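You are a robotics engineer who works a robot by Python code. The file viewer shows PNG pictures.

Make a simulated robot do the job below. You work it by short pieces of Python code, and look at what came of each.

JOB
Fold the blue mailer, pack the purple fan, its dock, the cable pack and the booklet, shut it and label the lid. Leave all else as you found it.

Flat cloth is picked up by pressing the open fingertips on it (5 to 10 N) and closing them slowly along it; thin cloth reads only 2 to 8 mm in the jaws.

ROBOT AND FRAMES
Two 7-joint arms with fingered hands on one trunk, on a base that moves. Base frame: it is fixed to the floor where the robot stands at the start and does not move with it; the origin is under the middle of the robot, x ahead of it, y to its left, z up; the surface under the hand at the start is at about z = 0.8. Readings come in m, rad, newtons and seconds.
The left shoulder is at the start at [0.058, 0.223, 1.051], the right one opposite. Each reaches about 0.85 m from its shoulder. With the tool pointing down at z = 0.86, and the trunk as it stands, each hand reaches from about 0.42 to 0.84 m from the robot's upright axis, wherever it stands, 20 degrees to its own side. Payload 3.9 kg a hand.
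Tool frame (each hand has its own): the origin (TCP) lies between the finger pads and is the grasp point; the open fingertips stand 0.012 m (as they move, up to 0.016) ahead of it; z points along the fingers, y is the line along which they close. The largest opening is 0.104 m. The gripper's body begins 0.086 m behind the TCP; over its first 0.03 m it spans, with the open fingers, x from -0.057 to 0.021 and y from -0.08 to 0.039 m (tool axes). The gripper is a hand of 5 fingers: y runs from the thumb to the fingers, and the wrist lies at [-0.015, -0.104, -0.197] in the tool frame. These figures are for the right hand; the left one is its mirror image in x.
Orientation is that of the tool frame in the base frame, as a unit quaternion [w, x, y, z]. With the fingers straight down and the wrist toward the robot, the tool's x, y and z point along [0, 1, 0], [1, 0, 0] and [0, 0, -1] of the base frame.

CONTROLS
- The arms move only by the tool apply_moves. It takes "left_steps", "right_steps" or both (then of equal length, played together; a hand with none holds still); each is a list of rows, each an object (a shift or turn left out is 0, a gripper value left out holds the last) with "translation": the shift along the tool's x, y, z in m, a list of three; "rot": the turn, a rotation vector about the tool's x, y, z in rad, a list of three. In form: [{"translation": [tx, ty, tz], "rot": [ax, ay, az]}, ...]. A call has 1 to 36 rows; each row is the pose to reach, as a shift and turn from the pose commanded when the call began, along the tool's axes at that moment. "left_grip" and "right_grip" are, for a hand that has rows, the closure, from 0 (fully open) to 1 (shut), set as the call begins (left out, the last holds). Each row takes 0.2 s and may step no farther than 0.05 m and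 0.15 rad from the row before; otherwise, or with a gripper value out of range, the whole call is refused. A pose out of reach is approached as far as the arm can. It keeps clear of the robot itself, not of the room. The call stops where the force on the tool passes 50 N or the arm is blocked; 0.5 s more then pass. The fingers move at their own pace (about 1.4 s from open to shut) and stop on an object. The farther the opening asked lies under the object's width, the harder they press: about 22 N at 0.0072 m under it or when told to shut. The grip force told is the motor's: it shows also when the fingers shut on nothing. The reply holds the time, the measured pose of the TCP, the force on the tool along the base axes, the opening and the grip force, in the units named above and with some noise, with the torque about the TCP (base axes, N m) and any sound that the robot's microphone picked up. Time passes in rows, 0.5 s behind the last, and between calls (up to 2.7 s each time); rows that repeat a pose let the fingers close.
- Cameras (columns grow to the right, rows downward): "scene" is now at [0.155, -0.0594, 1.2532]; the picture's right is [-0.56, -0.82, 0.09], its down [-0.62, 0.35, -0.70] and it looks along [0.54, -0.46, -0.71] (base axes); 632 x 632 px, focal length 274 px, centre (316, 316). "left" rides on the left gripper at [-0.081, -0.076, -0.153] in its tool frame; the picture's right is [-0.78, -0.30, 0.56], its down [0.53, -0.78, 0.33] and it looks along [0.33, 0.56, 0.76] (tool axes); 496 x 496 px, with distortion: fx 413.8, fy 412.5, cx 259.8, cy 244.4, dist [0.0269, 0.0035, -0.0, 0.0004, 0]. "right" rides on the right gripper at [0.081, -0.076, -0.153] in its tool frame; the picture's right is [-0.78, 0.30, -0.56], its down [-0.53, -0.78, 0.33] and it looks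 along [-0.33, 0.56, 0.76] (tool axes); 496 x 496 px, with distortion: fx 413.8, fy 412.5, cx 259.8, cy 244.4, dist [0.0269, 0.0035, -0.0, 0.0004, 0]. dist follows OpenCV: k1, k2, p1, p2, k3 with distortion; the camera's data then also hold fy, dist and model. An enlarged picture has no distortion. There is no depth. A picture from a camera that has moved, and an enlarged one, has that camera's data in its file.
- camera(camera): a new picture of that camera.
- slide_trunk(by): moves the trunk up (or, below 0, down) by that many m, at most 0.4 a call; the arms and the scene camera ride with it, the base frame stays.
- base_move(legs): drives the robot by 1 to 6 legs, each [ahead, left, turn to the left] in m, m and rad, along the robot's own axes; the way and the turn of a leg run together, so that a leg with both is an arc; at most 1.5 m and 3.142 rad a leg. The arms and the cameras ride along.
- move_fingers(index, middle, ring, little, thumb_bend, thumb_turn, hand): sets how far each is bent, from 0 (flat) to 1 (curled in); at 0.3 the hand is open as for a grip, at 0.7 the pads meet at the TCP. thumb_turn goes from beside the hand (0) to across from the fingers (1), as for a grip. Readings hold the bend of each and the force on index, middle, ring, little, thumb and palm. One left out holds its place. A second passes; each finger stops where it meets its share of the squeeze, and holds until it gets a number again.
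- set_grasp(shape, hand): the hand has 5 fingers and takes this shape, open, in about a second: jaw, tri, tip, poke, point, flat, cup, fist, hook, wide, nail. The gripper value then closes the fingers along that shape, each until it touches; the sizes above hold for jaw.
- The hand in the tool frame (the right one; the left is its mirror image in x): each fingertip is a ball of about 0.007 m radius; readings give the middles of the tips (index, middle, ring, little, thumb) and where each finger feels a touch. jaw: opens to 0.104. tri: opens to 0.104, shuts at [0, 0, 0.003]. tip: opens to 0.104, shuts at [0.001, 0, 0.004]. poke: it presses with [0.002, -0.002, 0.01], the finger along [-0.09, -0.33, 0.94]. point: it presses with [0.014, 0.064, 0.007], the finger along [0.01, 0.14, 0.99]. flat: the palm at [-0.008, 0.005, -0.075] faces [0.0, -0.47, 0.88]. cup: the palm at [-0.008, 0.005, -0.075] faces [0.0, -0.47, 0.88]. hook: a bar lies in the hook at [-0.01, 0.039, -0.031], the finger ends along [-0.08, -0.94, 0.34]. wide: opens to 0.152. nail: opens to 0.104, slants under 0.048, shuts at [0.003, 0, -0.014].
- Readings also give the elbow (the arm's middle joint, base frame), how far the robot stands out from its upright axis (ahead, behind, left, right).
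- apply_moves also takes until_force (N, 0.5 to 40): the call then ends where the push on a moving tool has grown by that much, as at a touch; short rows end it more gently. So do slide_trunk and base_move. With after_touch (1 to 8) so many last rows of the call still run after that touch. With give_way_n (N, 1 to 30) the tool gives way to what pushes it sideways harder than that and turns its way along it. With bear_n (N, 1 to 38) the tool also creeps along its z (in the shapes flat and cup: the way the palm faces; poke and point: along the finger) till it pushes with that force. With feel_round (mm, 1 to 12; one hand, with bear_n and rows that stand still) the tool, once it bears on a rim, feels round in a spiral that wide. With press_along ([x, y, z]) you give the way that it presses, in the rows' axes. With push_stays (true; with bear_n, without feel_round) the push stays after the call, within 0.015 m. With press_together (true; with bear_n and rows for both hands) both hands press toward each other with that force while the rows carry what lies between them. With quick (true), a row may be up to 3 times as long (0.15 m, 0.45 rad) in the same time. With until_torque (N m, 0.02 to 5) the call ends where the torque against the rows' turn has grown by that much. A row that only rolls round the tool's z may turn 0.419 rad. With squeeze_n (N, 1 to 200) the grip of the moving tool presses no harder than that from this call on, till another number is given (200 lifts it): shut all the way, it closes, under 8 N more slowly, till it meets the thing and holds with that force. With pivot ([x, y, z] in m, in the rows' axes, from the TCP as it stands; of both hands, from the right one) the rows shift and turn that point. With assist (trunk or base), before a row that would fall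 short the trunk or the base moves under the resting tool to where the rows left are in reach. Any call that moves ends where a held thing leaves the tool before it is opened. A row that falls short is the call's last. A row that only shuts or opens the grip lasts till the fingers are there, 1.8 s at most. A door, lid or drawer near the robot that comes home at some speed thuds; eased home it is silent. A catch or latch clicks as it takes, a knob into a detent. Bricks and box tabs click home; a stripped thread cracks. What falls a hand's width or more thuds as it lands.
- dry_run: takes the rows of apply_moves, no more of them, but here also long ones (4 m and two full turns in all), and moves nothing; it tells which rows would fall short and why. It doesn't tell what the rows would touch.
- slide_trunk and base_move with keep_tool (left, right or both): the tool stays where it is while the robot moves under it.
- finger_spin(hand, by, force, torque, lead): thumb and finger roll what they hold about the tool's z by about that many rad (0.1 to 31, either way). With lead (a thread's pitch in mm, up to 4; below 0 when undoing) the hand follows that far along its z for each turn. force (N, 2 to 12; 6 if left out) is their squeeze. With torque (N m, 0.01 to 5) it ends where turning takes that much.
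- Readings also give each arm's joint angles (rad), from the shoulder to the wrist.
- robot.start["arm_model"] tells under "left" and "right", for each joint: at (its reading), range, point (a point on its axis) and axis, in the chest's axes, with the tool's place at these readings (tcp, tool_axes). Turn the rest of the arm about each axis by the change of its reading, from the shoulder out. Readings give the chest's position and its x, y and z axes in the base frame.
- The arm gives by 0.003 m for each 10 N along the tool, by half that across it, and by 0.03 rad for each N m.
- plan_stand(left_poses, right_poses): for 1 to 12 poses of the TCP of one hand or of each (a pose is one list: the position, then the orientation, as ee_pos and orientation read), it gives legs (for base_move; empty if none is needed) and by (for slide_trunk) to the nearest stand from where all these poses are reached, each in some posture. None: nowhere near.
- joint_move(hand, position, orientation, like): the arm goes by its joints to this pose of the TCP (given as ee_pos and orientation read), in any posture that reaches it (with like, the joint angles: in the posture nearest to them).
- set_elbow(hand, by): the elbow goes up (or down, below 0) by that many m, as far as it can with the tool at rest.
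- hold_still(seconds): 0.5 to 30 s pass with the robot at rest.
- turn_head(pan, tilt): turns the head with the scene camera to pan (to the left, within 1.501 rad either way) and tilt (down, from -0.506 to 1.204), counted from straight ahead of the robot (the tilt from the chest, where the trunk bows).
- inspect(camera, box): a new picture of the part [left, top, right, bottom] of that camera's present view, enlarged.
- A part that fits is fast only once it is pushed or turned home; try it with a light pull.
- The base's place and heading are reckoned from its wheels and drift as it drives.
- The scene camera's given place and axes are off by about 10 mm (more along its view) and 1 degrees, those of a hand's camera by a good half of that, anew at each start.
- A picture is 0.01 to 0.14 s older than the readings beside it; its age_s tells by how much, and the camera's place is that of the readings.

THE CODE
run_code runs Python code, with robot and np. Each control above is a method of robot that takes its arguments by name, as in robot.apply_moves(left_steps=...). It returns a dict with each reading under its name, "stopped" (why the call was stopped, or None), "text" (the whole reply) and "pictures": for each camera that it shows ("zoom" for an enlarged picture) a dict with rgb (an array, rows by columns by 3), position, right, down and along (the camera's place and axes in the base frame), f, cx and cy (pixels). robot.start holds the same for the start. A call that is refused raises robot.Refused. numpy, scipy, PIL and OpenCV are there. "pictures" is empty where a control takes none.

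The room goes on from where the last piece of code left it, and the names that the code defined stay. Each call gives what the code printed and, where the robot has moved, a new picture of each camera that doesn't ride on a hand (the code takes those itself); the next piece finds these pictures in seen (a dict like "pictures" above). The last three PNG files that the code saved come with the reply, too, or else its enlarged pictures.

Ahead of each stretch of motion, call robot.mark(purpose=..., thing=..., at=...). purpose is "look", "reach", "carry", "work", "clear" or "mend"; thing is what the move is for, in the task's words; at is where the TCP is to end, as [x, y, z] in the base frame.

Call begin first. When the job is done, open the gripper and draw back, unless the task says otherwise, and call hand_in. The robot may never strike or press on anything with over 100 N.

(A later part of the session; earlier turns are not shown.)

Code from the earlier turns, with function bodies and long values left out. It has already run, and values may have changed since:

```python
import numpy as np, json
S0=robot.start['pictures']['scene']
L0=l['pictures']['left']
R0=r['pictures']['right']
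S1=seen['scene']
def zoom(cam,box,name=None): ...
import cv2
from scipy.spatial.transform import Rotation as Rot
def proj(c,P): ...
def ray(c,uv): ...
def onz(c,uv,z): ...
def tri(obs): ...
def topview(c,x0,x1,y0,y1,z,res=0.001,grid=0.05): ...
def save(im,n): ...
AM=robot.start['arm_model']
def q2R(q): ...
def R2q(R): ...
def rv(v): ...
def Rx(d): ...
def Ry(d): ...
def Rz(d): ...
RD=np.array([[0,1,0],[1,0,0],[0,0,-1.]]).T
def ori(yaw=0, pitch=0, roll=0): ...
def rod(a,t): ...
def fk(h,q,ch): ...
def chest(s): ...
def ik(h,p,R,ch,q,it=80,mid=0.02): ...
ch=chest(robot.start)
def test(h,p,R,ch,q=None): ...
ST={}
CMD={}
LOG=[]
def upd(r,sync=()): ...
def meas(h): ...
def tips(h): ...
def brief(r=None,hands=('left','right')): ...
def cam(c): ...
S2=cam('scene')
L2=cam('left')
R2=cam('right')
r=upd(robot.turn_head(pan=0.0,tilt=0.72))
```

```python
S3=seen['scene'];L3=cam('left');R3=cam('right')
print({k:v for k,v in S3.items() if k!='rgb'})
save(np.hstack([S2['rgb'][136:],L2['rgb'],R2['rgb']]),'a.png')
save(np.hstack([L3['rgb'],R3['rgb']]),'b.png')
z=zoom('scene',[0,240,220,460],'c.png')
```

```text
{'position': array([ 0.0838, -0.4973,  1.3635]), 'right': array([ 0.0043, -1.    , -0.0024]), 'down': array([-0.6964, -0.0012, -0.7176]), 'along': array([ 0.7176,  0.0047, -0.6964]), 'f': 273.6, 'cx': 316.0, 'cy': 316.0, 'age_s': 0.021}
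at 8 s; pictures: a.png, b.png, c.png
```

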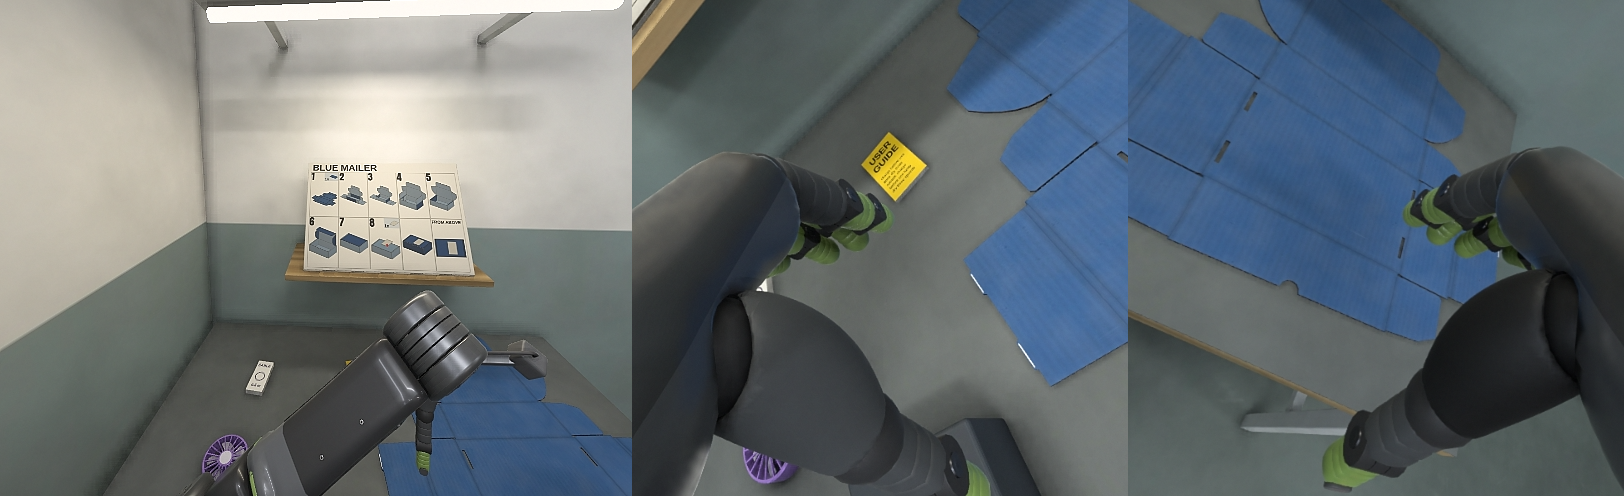

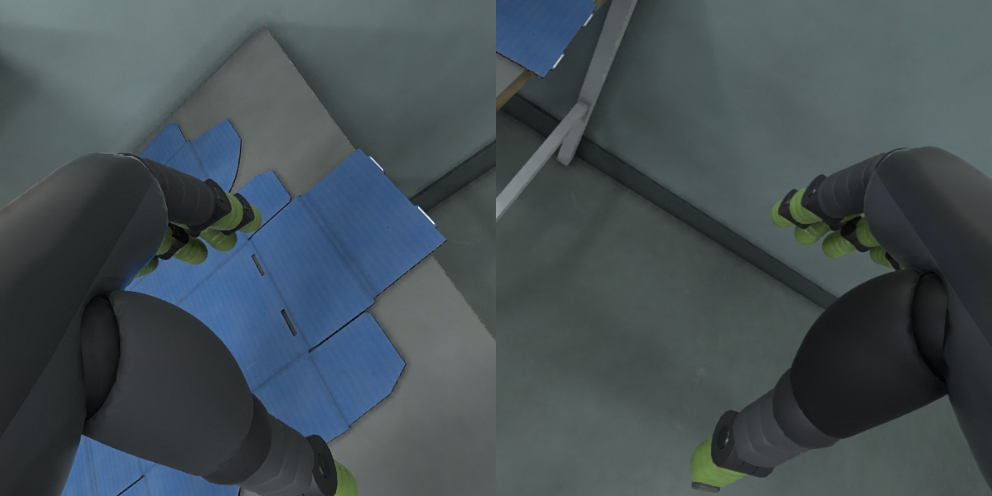

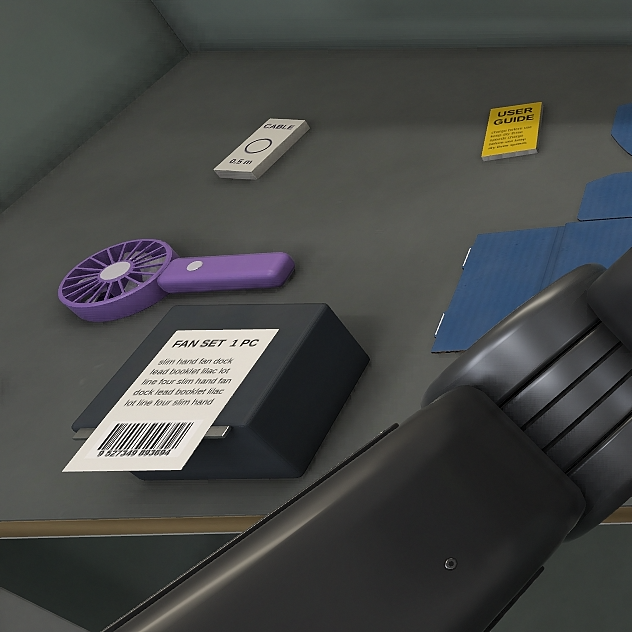

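```python
def planeview(c,O,ex,ey,a0,a1,b0,b1,res):
    # picture of plane O + a*ex + b*ey ; a grows to the left, b grows upward
    a=np.arange(a1,a0,-res);b=np.arange(b1,b0,-res)
    B,A=np.meshgrid(b,a,indexing='ij')
    uv=proj(c,np.array(O)+A[...,None]*np.array(ex)+B[...,None]*np.array(ey)).astype(np.float32)
    return cv2.remap(np.ascontiguousarray(c['rgb']),uv[...,0],uv[...,1],cv2.INTER_CUBIC)
th=np.radians(6.3);O=np.array([0.605,-0.37,0.8]);eu=np.array([-np.sin(th),np.cos(th),0]);ev=np.array([np.cos(th),np.sin(th),0])
VIEWS=dict(S0=S0,S1=S1,S2=S2,S3=S3,L0=L0,L2=L2,L3=L3,R0=R0,R2=R2)
TV={k:planeview(c,O,eu,ev,-0.36,0.36,-0.28,0.44,0.001) for k,c in VIEWS.items()}
save(np.hstack([TV['S0'],TV['R2']]),'a.png');save(np.hstack([TV['L2'],TV['L3']]),'b.png');save(np.hstack([TV['S2'],TV['S3']]),'c.png')
```

```text
at 8 s; pictures: a.png, b.png, c.png
```

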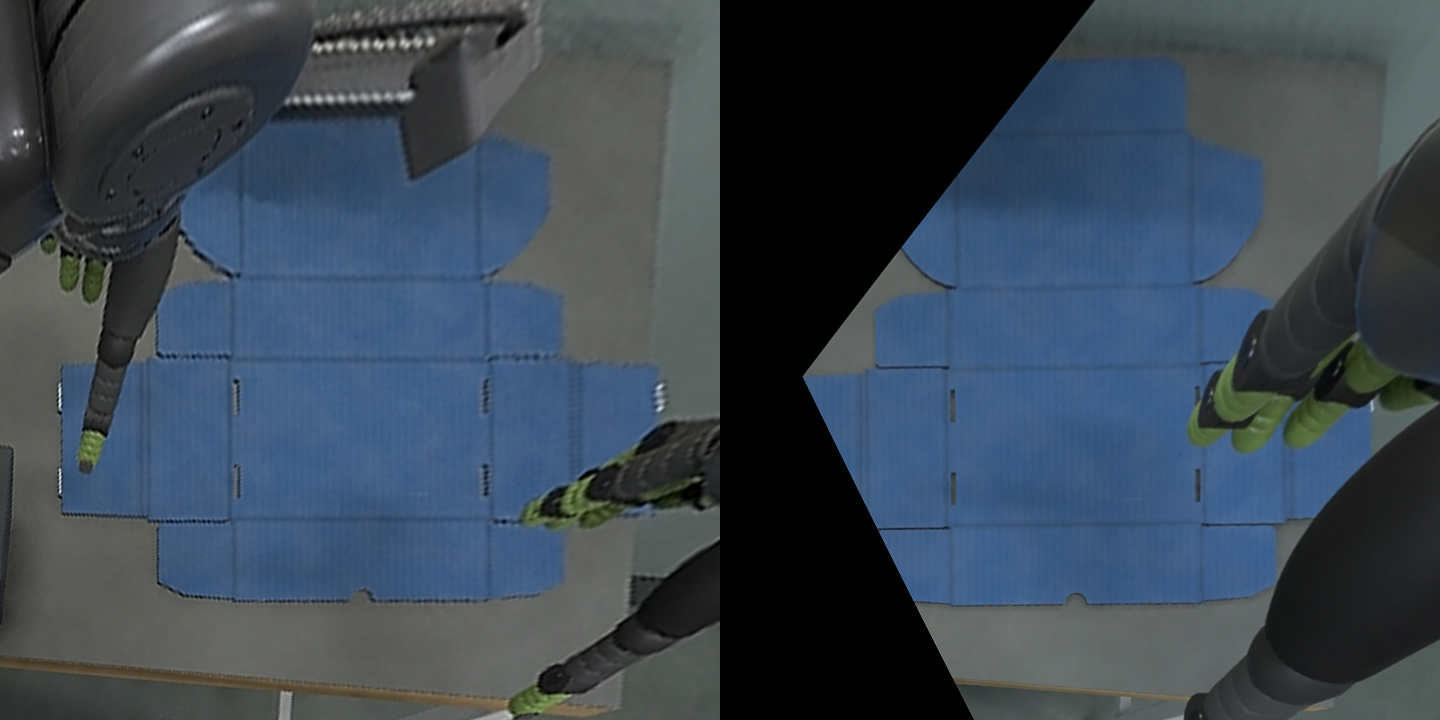

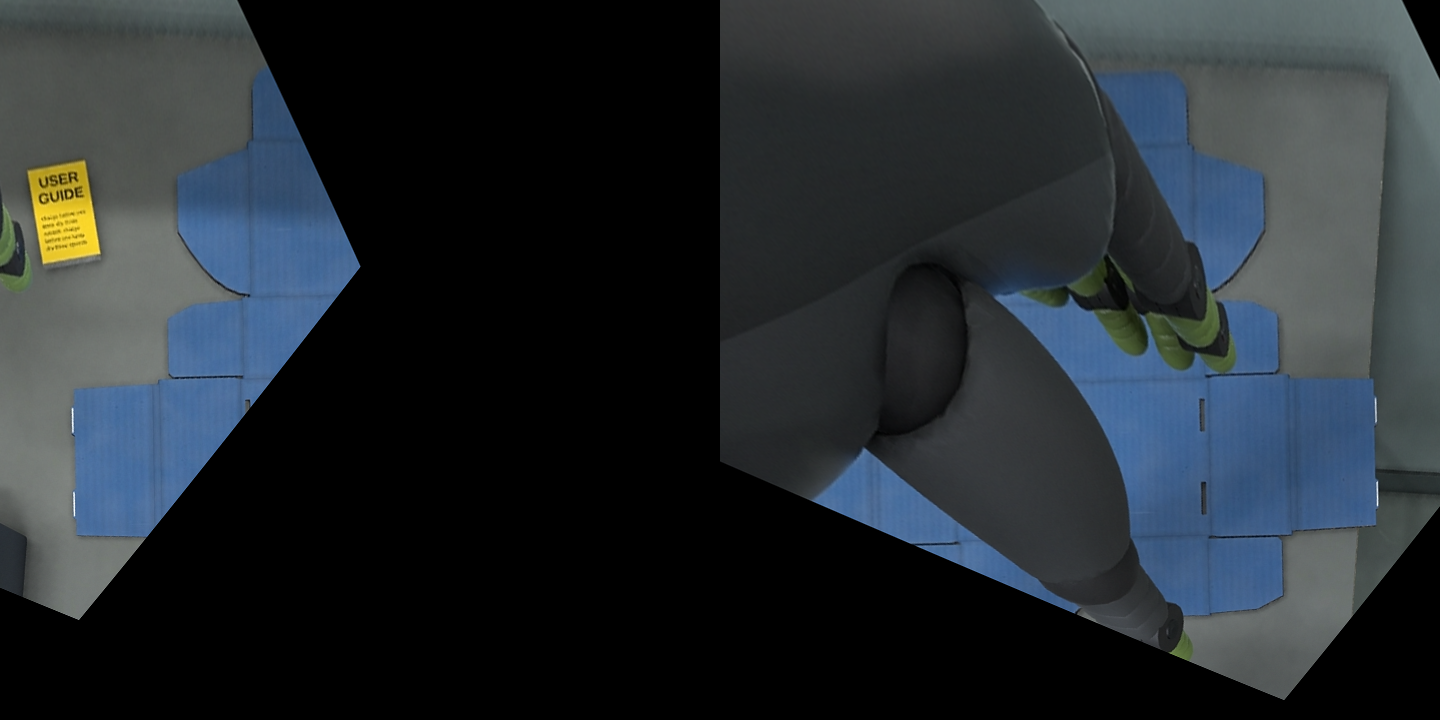

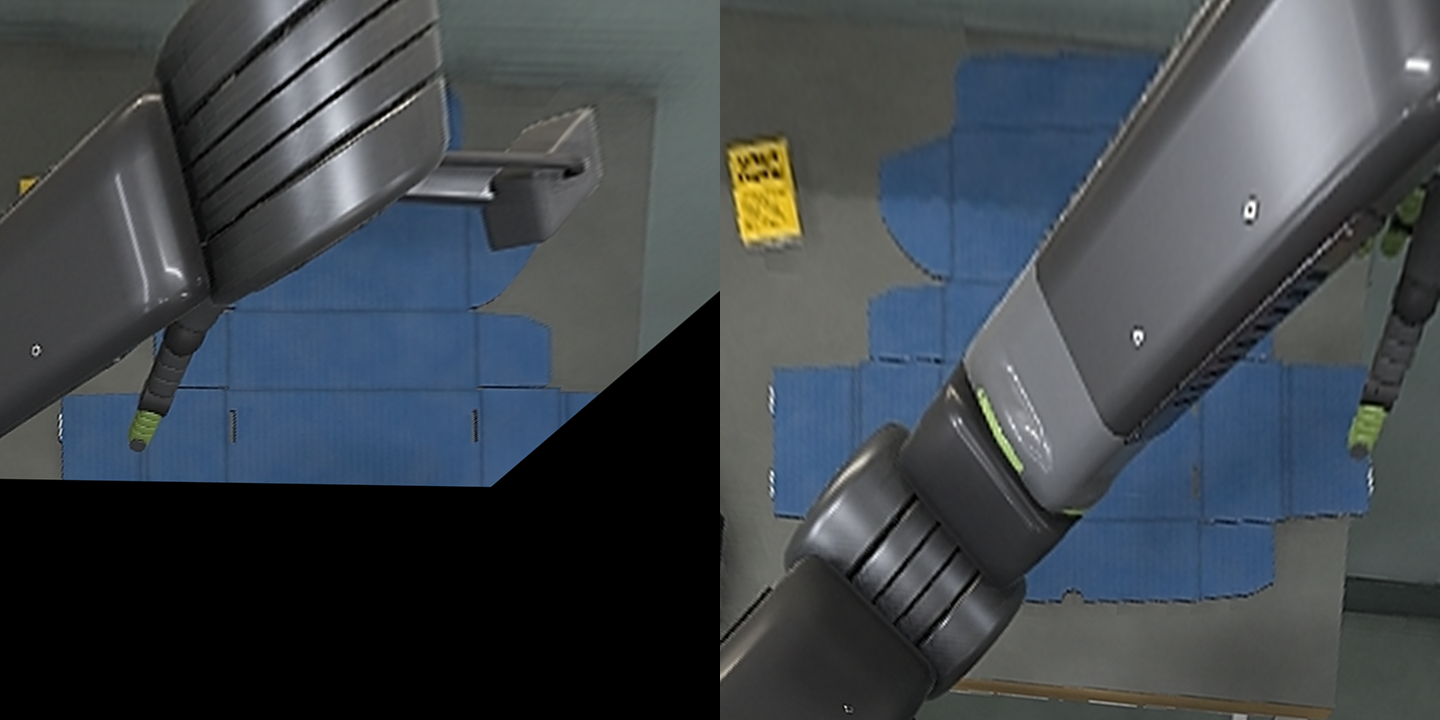

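```python
from scipy.optimize import least_squares
def tv2px(k,col,row): return proj(VIEWS[k],O+(0.36-col*0.001)*eu+(0.44-row*0.001)*ev)
picks={
'S0':{1:(237,396),2:(238,481),3:(486,396),4:(486,480),5:(362,589),6:(232,357),8:(62,365),9:(62,515),11:(550,155),12:(238,277),13:(483,277),14:(490,357),15:(232,521),7:(492,521),16:(672,60),17:(620,708),18:(658,366)},
'R2':{1:(233,405),2:(234,488),4:(478,485),5:(356,594),6:(229,367),11:(542,161),12:(235,287),13:(474,284),14:(482,362),15:(229,527),7:(482,524),16:(668,61)},
'L2':{6:(242,377),8:(75,389),9:(77,535),10:(178,176),12:(247,296)},
'L3':{3:(482,414),4:(484,498),14:(487,376),7:(489,537),11:(543,173),16:(669,75),18:(653,379),19:(656,525)},
'S2':{1:(233,426),3:(476,426),6:(228,387),14:(480,386),13:(472,307),8:(63,394),16:(657,98)},
'S3':{4:(476,481),5:(353,590),7:(481,521),8:(54,367),9:(54,517),10:(160,157),12:(229,279),17:(615,709),19:(650,516)},
}
OBS=[(k,f,tv2px(k,*p)) for k in picks for f,p in picks[k].items()]
# automatic matches for L0,R0,S1 from their neighbours
def ncc(ka,kb,p,h=14,s=16):
    f=lambda im:(im[...,2].astype(np.float32)-im[...,0])+0.7*im[...,1]
    A=f(TV[ka]);B=f(TV[kb]);c,r_=p
    if min(c,r_)<h+s or max(c,r_)>719-h-s: return None,0
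    M=cv2.matchTemplate(B[r_-h-s:r_+h+s+1,c-h-s:c+h+s+1],A[r_-h:r_+h+1,c-h:c+h+1],cv2.TM_CCOEFF_NORMED)
    _,v,_,loc=cv2.minMaxLoc(M);return (c+loc[0]-s,r_+loc[1]-s),v
for ka,kb in (('L2','L0'),('R2','R0'),('S2','S1')):
    for f,p in picks[ka].items():
        q,v=ncc(ka,kb,p);print(kb,f,p,q,round(v,2))
        if v>0.8: OBS.append((kb,f,tv2px(kb,*q)))
KIND={'S':0,'L':1,'R':2}
def fix(c,m):
    B=np.array([c['right'],c['down'],c['along']]).T;B=Rot.from_matrix(B).as_matrix();B2=B@rv(m[3:6]);d=dict(c)
    d['position']=np.array(c['position'])+B@m[:3];d['right'],d['down'],d['along']=B2.T;return d
st=robot.start
def tipw(s,h,i): return np.array(s[h+'_ee_pos'])+q2R(s[h+'_orientation'])@np.array(s[h+'_fingertips'][i])
KNOWN=[(R0,2,tipw(st,'right',1),(311.4,233.2)),(R0,2,tipw(st,'right',2),(338,245.8)),(L0,1,tipw(st,'left',1),(224,238.8)),(L0,1,tipw(st,'left',2),(195,251.6))]
for c,k,P,uv in KNOWN: print(proj(c,P),uv)
FI=sorted({f for _,f,_ in OBS})
def unpack(x): return x[:18].reshape(3,6),x[18],x[19:22],x[22:].reshape(-1,2)
def res(x):
    M,z,od,F=unpack(x);o=[]
    for k,f,uv in OBS:
        P=np.r_[F[FI.index(f)],z-(0.002 if f in(16,17) else 0)]
        if k[1]=='3': P=rv([0,0,od[2]])@(P-[0,-0.5,0])+[0,-0.5,0]+[od[0],od[1],0]
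        o+=list((proj(fix(VIEWS[k],M[KIND[k[0]]]),P)-uv)/(0.6 if k[0]=='S' else 1.0))
    for c,k,P,uv in KNOWN: o+=list((proj(fix(c,M[k]),P)-uv)/2.5)
    o+=list(M[0]/[0.01,0.01,0.02,0.015,0.015,0.015])+list(M[1]/[.005,.005,.01,.009,.009,.009])+list(M[2]/[.005,.005,.01,.009,.009,.009])+[(z-0.8)/0.02]+list(od/[0.008,0.008,0.008])
    return np.array(o)
F0=[np.mean([onz(VIEWS[k],uv,0.8)[:2] for k,g,uv in OBS if g==f],0) for f in FI]
sol=least_squares(res,np.r_[np.zeros(18),0.8,np.zeros(3),np.ravel(F0)],loss='soft_l1',x_scale=0.01)
M,ZT,od,F=unpack(sol.x);print(M,ZT,od,np.sqrt(np.mean(sol.fun**2)))
print(np.sqrt(np.diag(np.linalg.inv(sol.jac.T@sol.jac)))[:24])
for f,p in zip(FI,F): print(f,p)
```

```text
Traceback (most recent call last):
  File "code13", line 22, in <module>
    q,v=ncc(ka,kb,p);print(kb,f,p,q,round(v,2))
        ~~~^^^^^^^^^
  File "code13", line 18, in ncc
    M=cv2.matchTemplate(B[r_-h-s:r_+h+s+1,c-h-s:c+h+s+1],A[r_-h:r_+h+1,c-h:c+h+1],cv2.TM_CCOEFF_NORMED)
cv2.error: OpenCV(4.12.0) /io/opencv/modules/imgproc/src/templmatch.cpp:1168: error: (-215:Assertion failed) (depth == CV_8U || depth == CV_32F) && type == _templ.type() && _img.dims() <= 2 in function 'matchTemplate'
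at 8 s; pictures: none, as the robot has not moved
```

```python
def ncc(ka,kb,p,h=14,s=16):
    f=lambda im:((im[...,2].astype(np.float32)-im[...,0])+0.7*im[...,1]).astype(np.float32)
    A=f(TV[ka]);B=f(TV[kb]);c,r_=p
    if min(c,r_)<h+s or max(c,r_)>719-h-s: return None,0
    M=cv2.matchTemplate(B[r_-h-s:r_+h+s+1,c-h-s:c+h+s+1],A[r_-h:r_+h+1,c-h:c+h+1],cv2.TM_CCOEFF_NORMED)
    _,v,_,loc=cv2.minMaxLoc(M);return (c+loc[0]-s,r_+loc[1]-s),v
for ka,kb in (('L2','L0'),('R2','R0'),('S2','S1')):
    for f,p in picks[ka].items():
        q,v=ncc(ka,kb,p);print(kb,f,p,q,round(v,2))
        if v>0.8: OBS.append((kb,f,tv2px(kb,*q)))
KIND={'S':0,'L':1,'R':2}
def fix(c,m):
    B=np.array([c['right'],c['down'],c['along']]).T;B=Rot.from_matrix(B).as_matrix();B2=B@rv(m[3:6]);d=dict(c)
    d['position']=np.array(c['position'])+B@m[:3];d['right'],d['down'],d['along']=B2.T;return d
st=robot.start
def tipw(s,h,i): return np.array(s[h+'_ee_pos'])+q2R(s[h+'_orientation'])@np.array(s[h+'_fingertips'][i])
KNOWN=[(R0,2,tipw(st,'right',1),(311.4,233.2)),(R0,2,tipw(st,'right',2),(338,245.8)),(L0,1,tipw(st,'left',1),(224,238.8)),(L0,1,tipw(st,'left',2),(195,251.6))]
for c,k,P,uv in KNOWN: print(proj(c,P),uv)
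FI=sorted({f for _,f,_ in OBS})
def unpack(x): return x[:18].reshape(3,6),x[18],x[19:22],x[22:].reshape(-1,2)
def res(x):
    M,z,od,F=unpack(x);o=[]
    for k,f,uv in OBS:
        P=np.r_[F[FI.index(f)],z-(0.002 if f in(16,17) else 0)]
        if k[1]=='3': P=rv([0,0,od[2]])@(P-[0,-0.5,0])+[0,-0.5,0]+[od[0],od[1],0]
        o+=list((proj(fix(VIEWS[k],M[KIND[k[0]]]),P)-uv)/(0.6 if k[0]=='S' else 1.0))
    for c,k,P,uv in KNOWN: o+=list((proj(fix(c,M[k]),P)-uv)/2.5)
    o+=list(M[0]/[0.01,0.01,0.02,0.015,0.015,0.015])+list(M[1]/[.005,.005,.01,.009,.009,.009])+list(M[2]/[.005,.005,.01,.009,.009,.009])+[(z-0.8)/0.02]+list(od/[0.008,0.008,0.008])
    return np.array(o)
F0=[np.mean([onz(VIEWS[k],uv,0.8)[:2] for k,g,uv in OBS if g==f],0) for f in FI]
sol=least_squares(res,np.r_[np.zeros(18),0.8,np.zeros(3),np.ravel(F0)],loss='soft_l1',x_scale=0.01)
M,ZT,od,F=unpack(sol.x);print(M,ZT,od,np.sqrt(np.mean(sol.fun**2)))
print(np.sqrt(np.diag(np.linalg.inv(sol.jac.T@sol.jac)))[:24])
for f,p in zip(FI,F): print(f,p)
print([(k,f,np.round(sol.fun[2*i:2*i+2],1)) for i,(k,f,_) in enumerate(OBS) if np.abs(sol.fun[2*i:2*i+2]).max()>2])
```

```text
L0 6 (242, 377) (240, 375) 0.98
L0 8 (75, 389) (71, 388) 0.99
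L0 9 (77, 535) (73, 535) 0.99
L0 10 (178, 176) (175, 172) 1.0
L0 12 (247, 296) (245, 293) 0.99
R0 1 (233, 405) (231, 402) 0.99
R0 2 (234, 488) (232, 487) 0.99
R0 4 (478, 485) (475, 501) 0.23
R0 5 (356, 594) (355, 593) 0.99
R0 6 (229, 367) (227, 364) 0.98
R0 11 (542, 161) (544, 155) 1.0
R0 12 (235, 287) (246, 303) 0.4
R0 13 (474, 284) (475, 279) 0.98
R0 14 (482, 362) (466, 372) 0.53
R0 15 (229, 527) (227, 525) 0.98
R0 7 (482, 524) (480, 540) 0.33
R0 16 (668, 61) (670, 55) 0.98
S1 1 (233, 426) (237, 442) 0.24
S1 3 (476, 426) (482, 422) 0.97
S1 6 (228, 387) (222, 401) 0.27
S1 14 (480, 386) (496, 381) 0.37
S1 13 (472, 307) (456, 300) 0.5
S1 8 (63, 394) (79, 399) 0.57
S1 16 (657, 98) (663, 91) 0.98
[309.413  238.0459] (311.4, 233.2)
[334.8387 252.1025] (338, 245.8)
[215.7084 235.503 ] (224, 238.8)
[188.5398 251.1172] (195, 251.6)
[[ 0.0033  0.0095  0.018   0.0041 -0.0035 -0.0056]
 [-0.0023 -0.003   0.0108 -0.01   -0.0136  0.0164]
 [ 0.0022  0.0034  0.0051  0.0017 -0.0126  0.0009]] 0.8033011011874437 [ 0.001  -0.0047  0.0004] 0.4954105626110805
[0.002  0.0017 0.0012 0.0022 0.003  0.001  0.0014 0.0016 0.0026 0.0048 0.0046 0.0035 0.0012 0.0014 0.0024 0.0038 0.0033 0.0029 0.0028 0.0011 0.0028
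 0.0029 0.0031 0.0014]
1 [ 0.6169 -0.24  ]
2 [ 0.5365 -0.2502]
3 [ 0.6444 -0.4774]
4 [ 0.565  -0.4863]
5 [ 0.4472 -0.3807]
6 [ 0.6538 -0.2315]
7 [ 0.5273 -0.4953]
8 [ 0.6271 -0.0708]
9 [ 0.4849 -0.0879]
10 [ 0.8413 -0.1489]
11 [ 0.8833 -0.5115]
12 [ 0.7316 -0.2281]
13 [ 0.7595 -0.4603]
14 [ 0.6837 -0.4767]
15 [ 0.4986 -0.2495]
16 [ 0.9919 -0.6219]
17 [ 0.3648 -0.6447]
18 [ 0.6949 -0.639 ]
19 [ 0.5541 -0.6572]
[]
at 8 s; pictures: none, as the robot has not moved
```

```python
MOUNT={'scene':M[0].copy(),'left':M[1].copy(),'right':M[2].copy()}
def cam(c): return fix(robot.camera(camera=c)['pictures'][c],MOUNT[c])
def zoom(c,box,name=None):
    # enlarged picture with the mount correction carried over
    base=robot.camera(camera=c)['pictures'][c]
    p=dict(robot.inspect(camera=c,box=[int(b) for b in box])['pictures']['zoom'])
    fb=fix(base,MOUNT[c]);B0=Rot.from_matrix(np.array([base['right'],base['down'],base['along']]).T).as_matrix();B1=np.array([fb['right'],fb['down'],fb['along']]).T
    T=B1@B0.T
    for k in('right','down','along'):p[k]=T@p[k]
    p['position']=fb['position']
    if name: save(p['rgb'],name)
    return p
Fd=dict(zip(FI,F))
cen=np.mean([Fd[i] for i in (1,2,3,4)],0);d=(Fd[1]+Fd[2]-Fd[3]-Fd[4]);th=np.arctan2(-d[0],d[1]);print(cen,np.degrees(th),np.linalg.norm(d)/2)
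O=np.r_[cen,ZT];eu=np.array([-np.sin(th),np.cos(th),0]);ev=np.array([np.cos(th),np.sin(th),0])
for f in FI: print(f,np.round([(np.r_[Fd[f],ZT]-O)@eu,(np.r_[Fd[f],ZT]-O)@ev],4))
def shiftcam(c,dx):
    d=dict(c);d['position']=c['position']+dx;return d
a=planeview(fix(R2,M[2]),O,eu,ev,-0.3,0.2,-0.18,0.42,0.0005)
b=planeview(shiftcam(fix(L3,M[1]),-np.r_[od[:2],0]),O,eu,ev,-0.3,-0.05,-0.18,0.42,0.0005)
save(np.hstack([a,b]),'a.png')
```

```text
[ 0.5907 -0.3635] 6.745577404664557 0.23841154969832112
1 [0.1195 0.0405]
2 [ 0.1189 -0.0405]
3 [-0.1194  0.04  ]
4 [-0.119 -0.04 ]
5 [-0.0003 -0.1445]
6 [0.1236 0.0782]
7 [-0.1235 -0.0785]
8 [0.2863 0.0706]
9 [ 0.2861 -0.0726]
10 [0.1837 0.2741]
11 [-0.1814  0.2732]
12 [0.1178 0.1559]
13 [-0.116   0.1563]
14 [-0.1233  0.0791]
15 [ 0.124  -0.0781]
16 [-0.3038  0.3681]
17 [-0.2527 -0.2573]
18 [-0.2858  0.0712]
19 [-0.2874 -0.0708]
at 8 s; pictures: a.png
```

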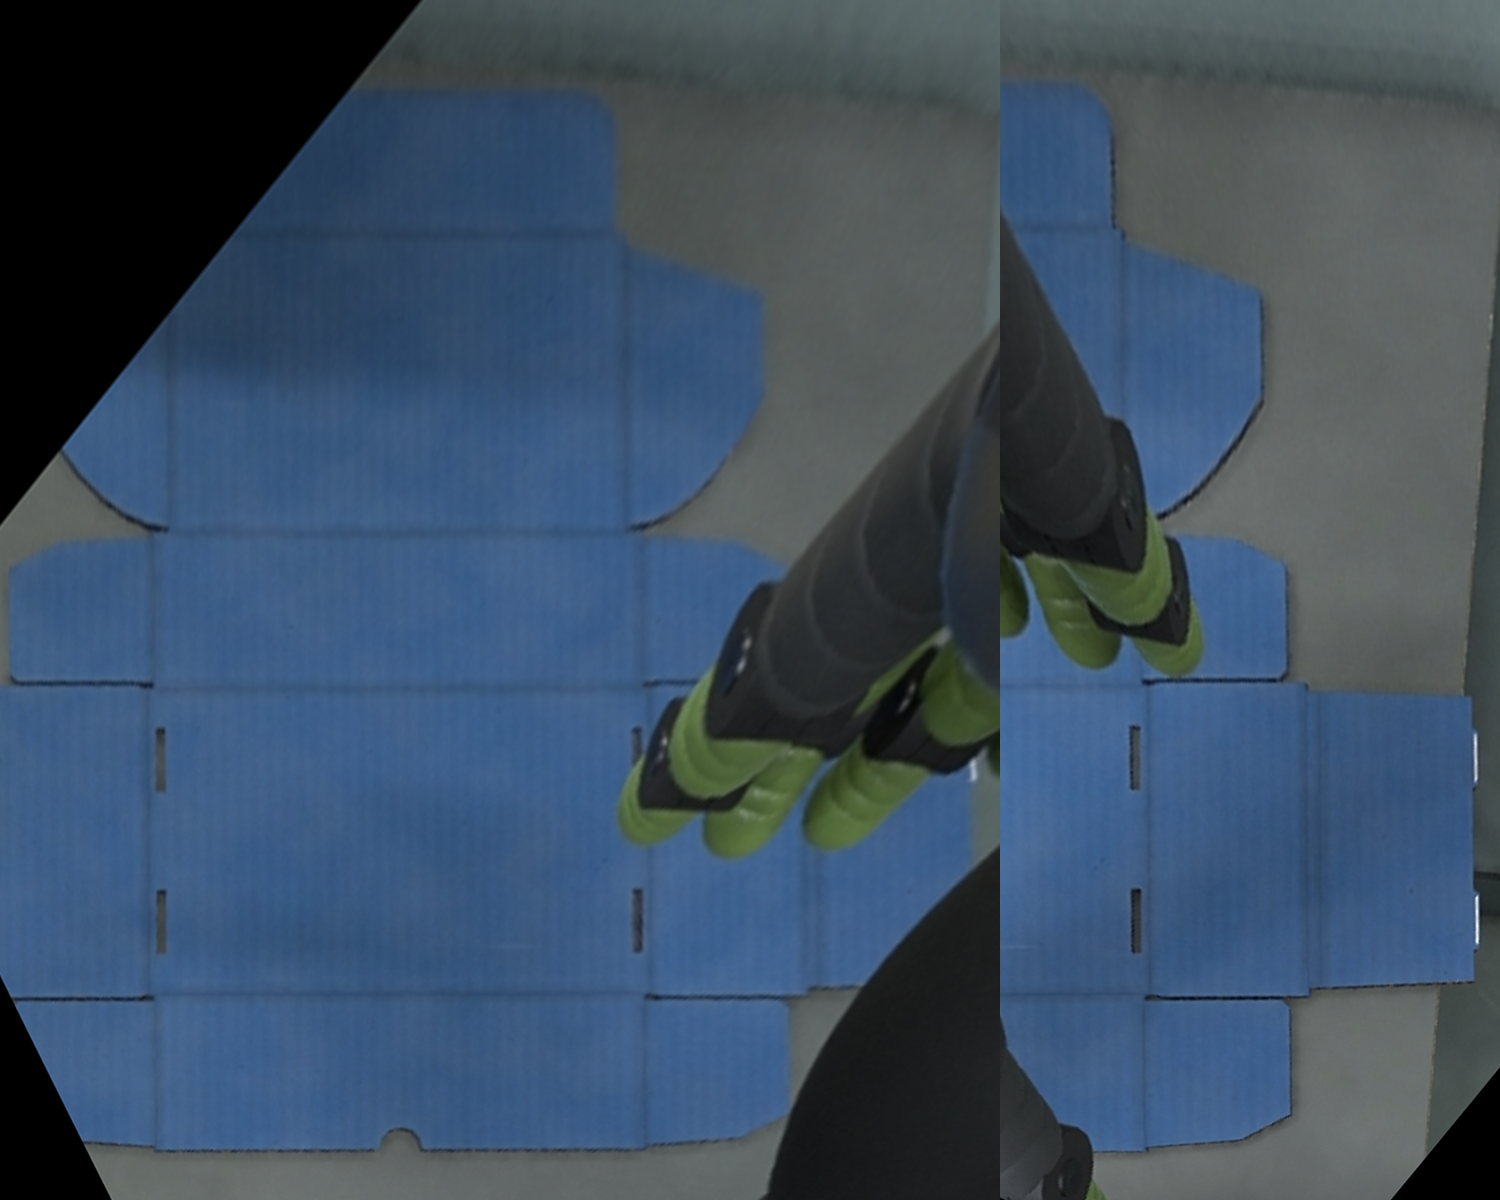

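```python
from scipy.spatial.transform import Slerp
from scipy.interpolate import PchipInterpolator
def ang(Ra,Rb): return np.linalg.norm(Rot.from_matrix(Ra.T@Rb).as_rotvec())
def path(start,wps,n=None,dp=0.035,da=0.11,ease=True):
    W=[start]+[(np.array(p,float),R) for p,R in wps]
    seg=[max(np.linalg.norm(b[0]-a[0])/dp,ang(a[1],b[1])/da,1e-3) for a,b in zip(W,W[1:])]
    s=np.r_[0,np.cumsum(seg)]
    if n is None: n=max(1,int(np.ceil(s[-1]*(1.12 if ease else 1))))
    t=np.arange(1,n+1)/n
    if ease and n>3: t=0.7*t+0.3*(3*t**2-2*t**3)
    t=np.clip(t*s[-1],0,s[-1])
    P=PchipInterpolator(s,np.array([w[0] for w in W]))(t)
    Rs=Slerp(s,Rot.from_matrix([w[1] for w in W]))(t).as_matrix()
    return list(zip(P,Rs))
def rows(h,poses):
    p0,R0_=CMD[h]
    return [{'translation':[float(x) for x in R0_.T@(np.array(p)-p0)],'rot':[float(x) for x in Rot.from_matrix(R0_.T@R).as_rotvec()]} for p,R in poses]
def play(left=None,right=None,show=True,**kw):
    P={h:list(v) for h,v in(('left',left),('right',right)) if v}
    n=max(len(v) for v in P.values())
    for h in P: P[h]+= [P[h][-1]]*(n-len(P[h]))
    k=int(np.ceil(n/36));m=int(np.ceil(n/k))
    for i in range(0,n,m):
        a={h+'_steps':rows(h,P[h][i:i+m]) for h in P}
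        r=upd(robot.apply_moves(**a,**kw));LOG.append({k:v for k,v in r.items() if k!='pictures'})
        for h in P:
            tgt=P[h][i:i+m][-1];me=meas(h)
            off=np.linalg.norm(tgt[0]-me[0])>0.008 or ang(tgt[1],me[1])>0.06
            if r['stopped'] or off or 'bear_n' in kw or 'give_way_n' in kw:
                CMD[h]=me
                if off and not r['stopped']: print(h,'OFF by',me[0]-tgt[0],round(ang(tgt[1],me[1]),3))
            else: CMD[h]=(np.array(tgt[0]),tgt[1])
        if r['stopped']: break
    if show: brief(r)
    return r
def go(left=None,right=None,dp=0.035,da=0.11,ease=True,**kw):
    W={h:v for h,v in(('left',left),('right',right)) if v}
    n=max(len(path(CMD[h],W[h],None,dp,da,ease)) for h in W)
    return play(**{h:path(CMD[h],W[h],n,dp,da,ease) for h in W},**kw)
def dry(left=None,right=None):
    W={h:v for h,v in(('left',left),('right',right)) if v}
    r=robot.dry_run(**{h+'_steps':rows(h,W[h]) for h in W});print(r['text']);return r
BOX={'c':np.array([0.5917,-0.3682]),'th':6.75}
def bp(u,v,z=0.0,B=None):
    B=B or BOX;t=np.radians(B['th'])
    return np.array([B['c'][0]+v*np.cos(t)-u*np.sin(t),B['c'][1]+v*np.sin(t)+u*np.cos(t),ZT+z])
def bo(yaw=0,pitch=0,roll=0,B=None): return ori((B or BOX)['th']+yaw,pitch,roll)
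B1={'c':np.array([0.468,-0.510]),'th':0.0}
dry(left=[(bp(0.05,-0.047,0.10),bo(-30)),(bp(0.05,-0.047,0.012),bo(-30)),(bp(0.05,-0.047,0.012,B1),bo(-30,B=B1))])
dry(right=[([0.6,-0.78,0.95],ori(0,0)),([0.73,-0.68,0.88],ori(0,0)),([0.73,-0.68,0.78],ori(0,0)),([0.65,-0.68,0.98],ori(0,0)),([0.44,-0.68,1.0],ori(0,0))])
dry(right=[([0.4,-0.7,0.95],ori(30,20)),([0.32,-0.58,0.785],ori(30,35)),([0.41,-0.58,0.86],ori(30,35))])
```

```text
every row is in reach
left fingertips at the last pose, as now bent (base frame): [[0.469, -0.495, 0.813], [0.479, -0.481, 0.812], [0.488, -0.467, 0.816], [0.493, -0.452, 0.835], [0.371, -0.432, 0.814]]
right hand would fall short: row 3 (row 3: the arm is stretched; short by 0.1 m and 0.0 rad; another posture of the arm reaches the last pose; with assist the robot looks for a place from which the rows are in reach)
right fingertips at the last pose, as now bent (base frame): [[0.498, -0.674, 0.998], [0.499, -0.691, 0.997], [0.499, -0.708, 1.001], [0.497, -0.723, 1.02], [0.381, -0.68, 0.999]]
every row is in reach
right fingertips at the last pose, as now bent (base frame): [[0.449, -0.55, 0.892], [0.459, -0.564, 0.892], [0.466, -0.58, 0.895], [0.462, -0.599, 0.909], [0.369, -0.603, 0.826]]
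at 8 s; pictures: scene
```

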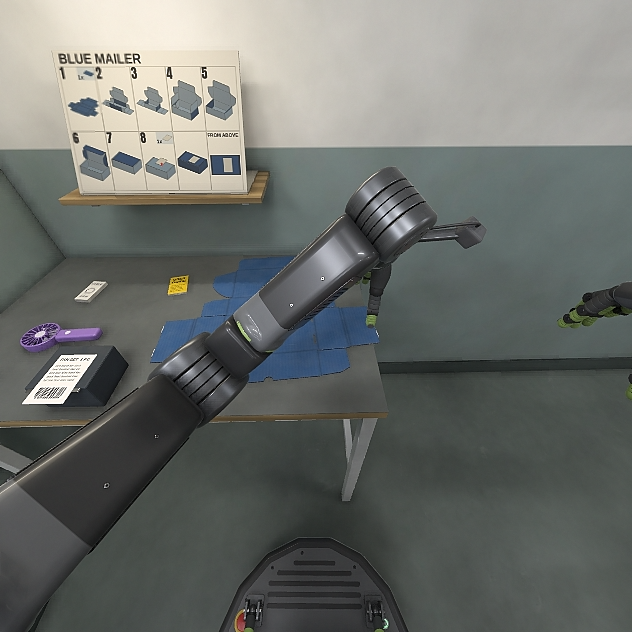

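```python
robot.mark(purpose='reach',thing='blue mailer',at=list(bp(0.05,-0.047,0.011)))
r=go(left=[(bp(0.02,-0.06,0.13),bo(-26)),(bp(0.05,-0.047,0.025),bo(-30))],right=[([0.55,-0.74,0.95],ori(10,5))])
r=play(left=[(bp(0.05,-0.047,0.025-0.004*i),bo(-30)) for i in range(1,6)],until_force=4)
print(tips('left'))
print(r['text'])
```

```text
> left joints allow a turn about the tool's z of: [1.745, -2.618]
  > right joints allow a turn about the tool's z of: [1.047, 0.0]
left p [ 0.5407 -0.3245  0.8285] F [0.3, -0.1, 0.1] w 0.1041 ff [0.0, 0.1, 0.0, 0.1, 0.0, 0.0] q [0.888, 0.625, -0.878, 1.587, 0.794, -1.14, 0.318]
right p [ 0.55   -0.7414  0.9505] F [0.4, 0.5, 0.1] w 0.1038 ff [0.1, 0.0, 0.0, 0.1, 0.0, 0.1] q [-0.892, 2.428, 0.578, 1.738, 1.223, -0.459, 1.11]
STOPPED: stopped in row 5 (left hand): the force on the tool changed by as much as was asked; the commanded pose now lies on the row's line, as far along as the tool got
  > left joints allow a turn about the tool's z of: [1.745, -1.745]
  > stopped in row 5 (left hand): the force on the tool changed by as much as was asked; the commanded pose now lies on the row's line, as far along as the tool got
left p [ 0.5419 -0.324   0.8146] F [0.5, -0.3, 1.1] w 0.1033 ff [0.1, 0.6, 0.0, 0.1, 0.1, 0.0] q [0.867, 0.618, -0.883, 1.562, 0.78, -1.107, 0.309]
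right p [ 0.5504 -0.7415  0.9502] F [-0.2, 0.0, 0.5] w 0.1038 ff [0.0, 0.0, 0.0, 0.0, 0.0, 0.0] q [-0.892, 2.429, 0.578, 1.737, 1.225, -0.459, 1.108]
[[ 0.5925 -0.3515  0.8111]
 [ 0.6015 -0.3374  0.8108]
 [ 0.6075 -0.3212  0.8146]
 [ 0.6111 -0.306   0.8344]
 [ 0.4878 -0.3006  0.8129]]
t: 13.4
left_ee_pos: [0.5419, -0.324, 0.8146]
left_orientation: [-0.001, 0.834, 0.552, 0.002]
left_force: [0.5, -0.3, 1.1]
left_ft_torque: [-0.02, -0.06, -0.01]
left_gripper_width: 0.1033
left_grasp_force: 0.1
left_shape: jaw
left_bend: [0.3, 0.3, 0.3, 0.3, 0.3, 0.97]
left_finger forces: [0.1, 0.6, 0.0, 0.1, 0.1, 0.0]
left_fingertips: [[-0.0056, 0.0573, 0.0035], [0.0109, 0.0601, 0.0039], [0.0282, 0.0593, 0.0002], [0.0437, 0.0567, -0.0196], [0.0004, -0.0589, 0.0017]]
left_touch: [-, [0.0066, 0.0618, 0.0119], -, -, -]
left_joint angles: [0.867, 0.618, -0.883, 1.562, 0.78, -1.107, 0.309]
left_elbow: [0.2069, -0.092, 0.9779]
right_ee_pos: [0.5504, -0.7415, 0.9502]
right_orientation: [0.028, 0.643, 0.765, 0.032]
right_force: [-0.2, 0.0, 0.5]
right_ft_torque: [0.01, -0.02, -0.02]
right_gripper_width: 0.1038
right_grasp_force: 0.0
right_shape: jaw
right_bend: [0.3, 0.3, 0.3, 0.3, 0.3, 0.97]
right_finger forces: [0.0, 0.0, 0.0, 0.0, 0.0, 0.0]
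right_fingertips: [[0.0059, 0.0576, 0.0032], [-0.0115, 0.0593, 0.0035], [-0.0278, 0.0591, 0.0002], [-0.0427, 0.0575, -0.0191], [-0.0005, -0.0596, 0.0018]]
right_joint angles: [-0.892, 2.429, 0.578, 1.737, 1.225, -0.459, 1.108]
right_elbow: [0.2157, -0.9189, 1.2959]
left joints allow a turn about the tool's z of: [1.745, -1.745]
trunk travel left (down, up): [-0.274, 0.117]
robot x, y, heading: [-0.0288, -0.4936, 0.004]
stands out: [0.652, 0.381, 0.48, 0.51]
chest position: [-0.0408, -0.4954, 1.1594]
chest axes: [[0.9986, 0.0046, -0.0526], [-0.0045, 1.0, 0.0003], [0.0526, -0.0001, 0.9986]]
head pan, tilt: [0.0, 0.719]
stopped in row 5 (left hand): the force on the tool changed by as much as was asked; the commanded pose now lies on the row's line, as far along as the tool got
at 13 s; pictures: scene
```

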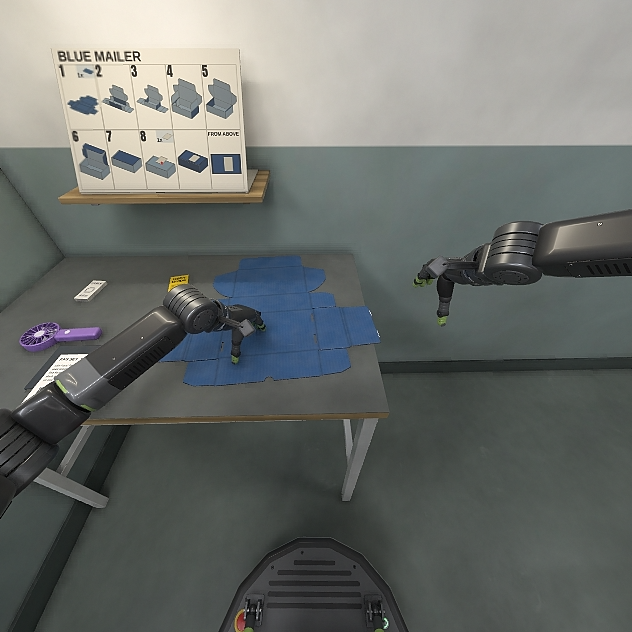

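```python
ZT=0.8028
S4=fix(seen['scene'],MOUNT['scene']);L4=cam('left')
p0=CMD['left'][0].copy()
p1=bp(0.05,-0.047,0,B1);p1[2]=0.8115
robot.mark(purpose='carry',thing='blue mailer',at=list(p1))
pa=p0.copy();pa[2]=0.8115
r=play(left=[((p0+pa)/2,bo(-30,-1)),(pa,bo(-30,-1)),(pa,bo(-30,-1))])
print(ST['left_touch'])
r=go(left=[(p1,bo(-30,-1,B=B1))],dp=0.014)
print(ST['left_touch'])
S5=cam('scene');L5=cam('left');R5=cam('right')
save(topview(S5,0.25,1.0,-0.9,0.0,ZT),'a.png');save(np.hstack([L5['rgb'],R5['rgb']]),'b.png')
```

```text
> left joints allow a turn about the tool's z of: [1.571, -1.745]
left p [ 0.5416 -0.3245  0.8148] F [-1.0, 1.6, 4.7] w 0.1032 ff [0.0, 5.2, 0.0, 0.0, 0.2, 0.1] q [0.874, 0.613, -0.883, 1.552, 0.792, -1.11, 0.297]
right p [ 0.55   -0.7413  0.9507] F [-0.5, 0.3, 0.6] w 0.1038 ff [0.1, 0.0, 0.0, 0.0, 0.1, 0.0] q [-0.892, 2.429, 0.578, 1.737, 1.225, -0.459, 1.108]
[None, [0.0088, 0.0624, 0.0106], None, None, None]
  > left joints allow a turn about the tool's z of: [3.491, -1.047]
left p [ 0.4204 -0.4591  0.8139] F [1.7, 2.4, 4.9] w 0.1032 ff [0.0, 5.0, 0.0, 0.0, 0.1, 0.0] q [0.752, 0.473, -1.005, 1.937, 0.511, -1.326, 0.592]
right p [ 0.5502 -0.7416  0.9504] F [0.6, -0.5, 0.1] w 0.1038 ff [0.0, 0.0, 0.1, 0.1, 0.0, 0.0] q [-0.894, 2.429, 0.578, 1.735, 1.227, -0.457, 1.107]
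[None, [0.0092, 0.0622, 0.0111], None, None, None]
at 18 s; pictures: scene, a.png, b.png
```

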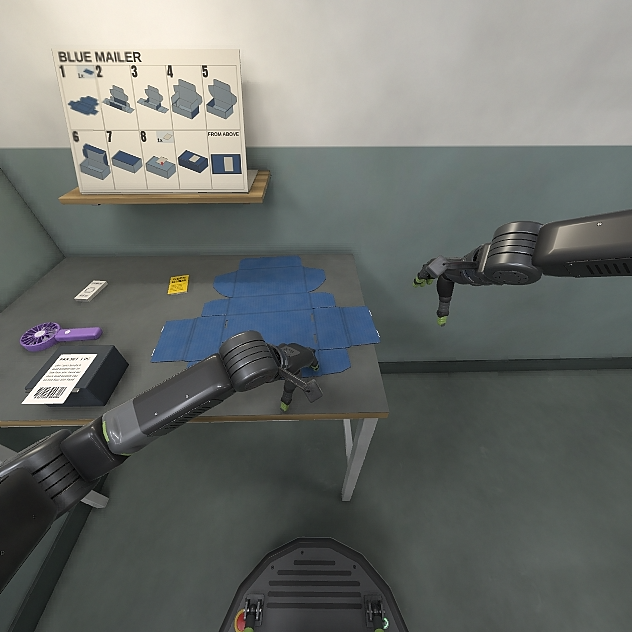

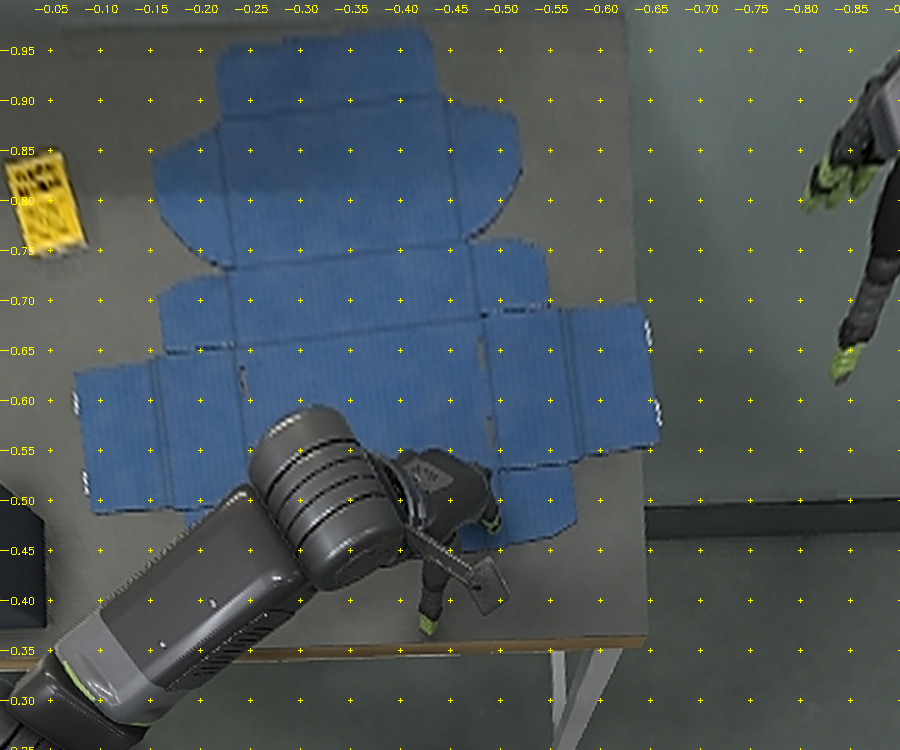

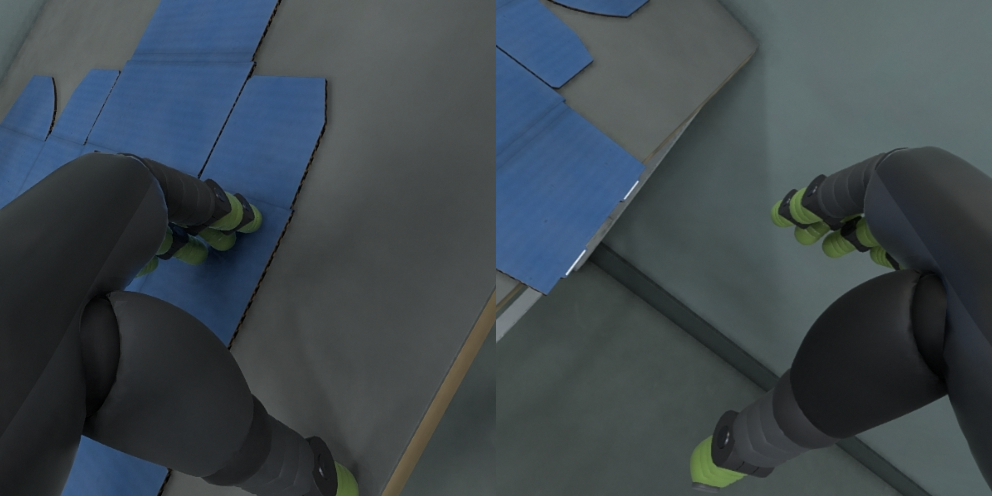

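```python
robot.mark(purpose='mend',thing='blue mailer',at=[0.50,-0.29,0.84])
r=go(left=[(CMD['left'][0]+[0.02,0.035,0.03],bo(-33,-3)),([0.505,-0.29,0.84],bo(-35,-10))],show=False)
r=upd(robot.set_grasp(shape='flat',hand='left'))
print(ST['left_fingertips'],ST['left_bend']);print(tips('left'))
print(proj(cam('scene'),tips('left')))
z=zoom('scene',[190,270,300,380],'a.png');HS=[(dict(ST),z)]
save(np.hstack([cam('left')['rgb']]),'b.png')
```

```text
[[-0.0113, 0.0925, -0.0199], [0.01, 0.104, -0.0167], [0.0323, 0.0912, -0.0172], [0.053, 0.0716, -0.0314], [-0.0478, 0.0519, -0.0445]] [0.03, 0.02, 0.06, 0.06, 0.32, 0.06]
[[ 0.5832 -0.3455  0.8424]
 [ 0.6028 -0.332   0.8372]
 [ 0.6025 -0.3064  0.8398]
 [ 0.5976 -0.2801  0.8572]
 [ 0.5345 -0.3605  0.8739]]
[[258.5468 322.8839]
 [254.8922 318.931 ]
 [244.9835 318.2206]
 [233.1948 314.6359]
 [259.6154 328.2745]]
at 21 s; pictures: scene, a.png, b.png
```

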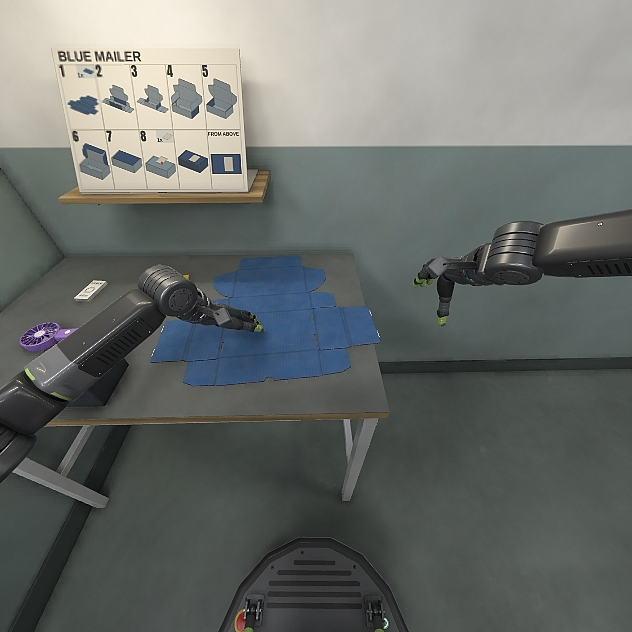

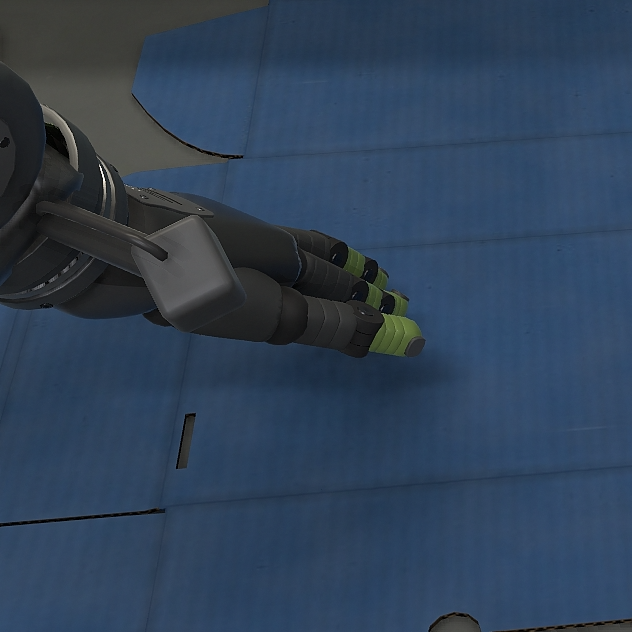

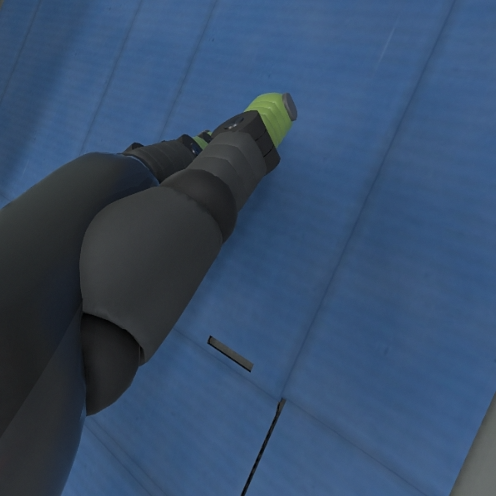

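```python
def tcp_for(h,i,P,R): return np.array(P)-R@np.array(ST[h+'_fingertips'][i])
Rl=bo(-35,0,3.5)
pt=tcp_for('left',1,bp(0.03,0.015,0.007),Rl)
robot.mark(purpose='reach',thing='blue mailer',at=list(pt))
r=go(left=[(pt+[0,0,0.004],Rl)],show=False,dp=0.015)
r=play(left=[(pt+[0,0,0.004-0.003*i],Rl) for i in range(1,6)],until_force=7)
print(ST['left_touch'],tips('left'),pt)
```

```text
> left joints allow a turn about the tool's z of: [2.269, -3.316]
left p [ 0.5067 -0.2965  0.7841] F [-2.4, 1.8, 4.8] w 0.0 ff [0.5, 4.5, 0.0, 0.1, 0.0, 0.1] q [0.724, 0.716, -0.841, 1.667, 0.764, -1.016, 0.197]
right p [ 0.5496 -0.7411  0.9508] F [0.3, 0.1, 1.1] w 0.1038 ff [0.0, 0.0, 0.0, 0.0, 0.0, 0.1] q [-0.894, 2.429, 0.578, 1.735, 1.227, -0.457, 1.108]
[[-0.0117, 0.0963, -0.0183], [0.0109, 0.1088, -0.0159], None, None, None] [[ 0.5843 -0.3538  0.8093]
 [ 0.6052 -0.3393  0.8073]
 [ 0.6064 -0.3164  0.8118]
 [ 0.5952 -0.2855  0.8213]
 [ 0.5358 -0.3618  0.8297]] [ 0.5072 -0.2953  0.7925]
at 24 s; pictures: scene
```

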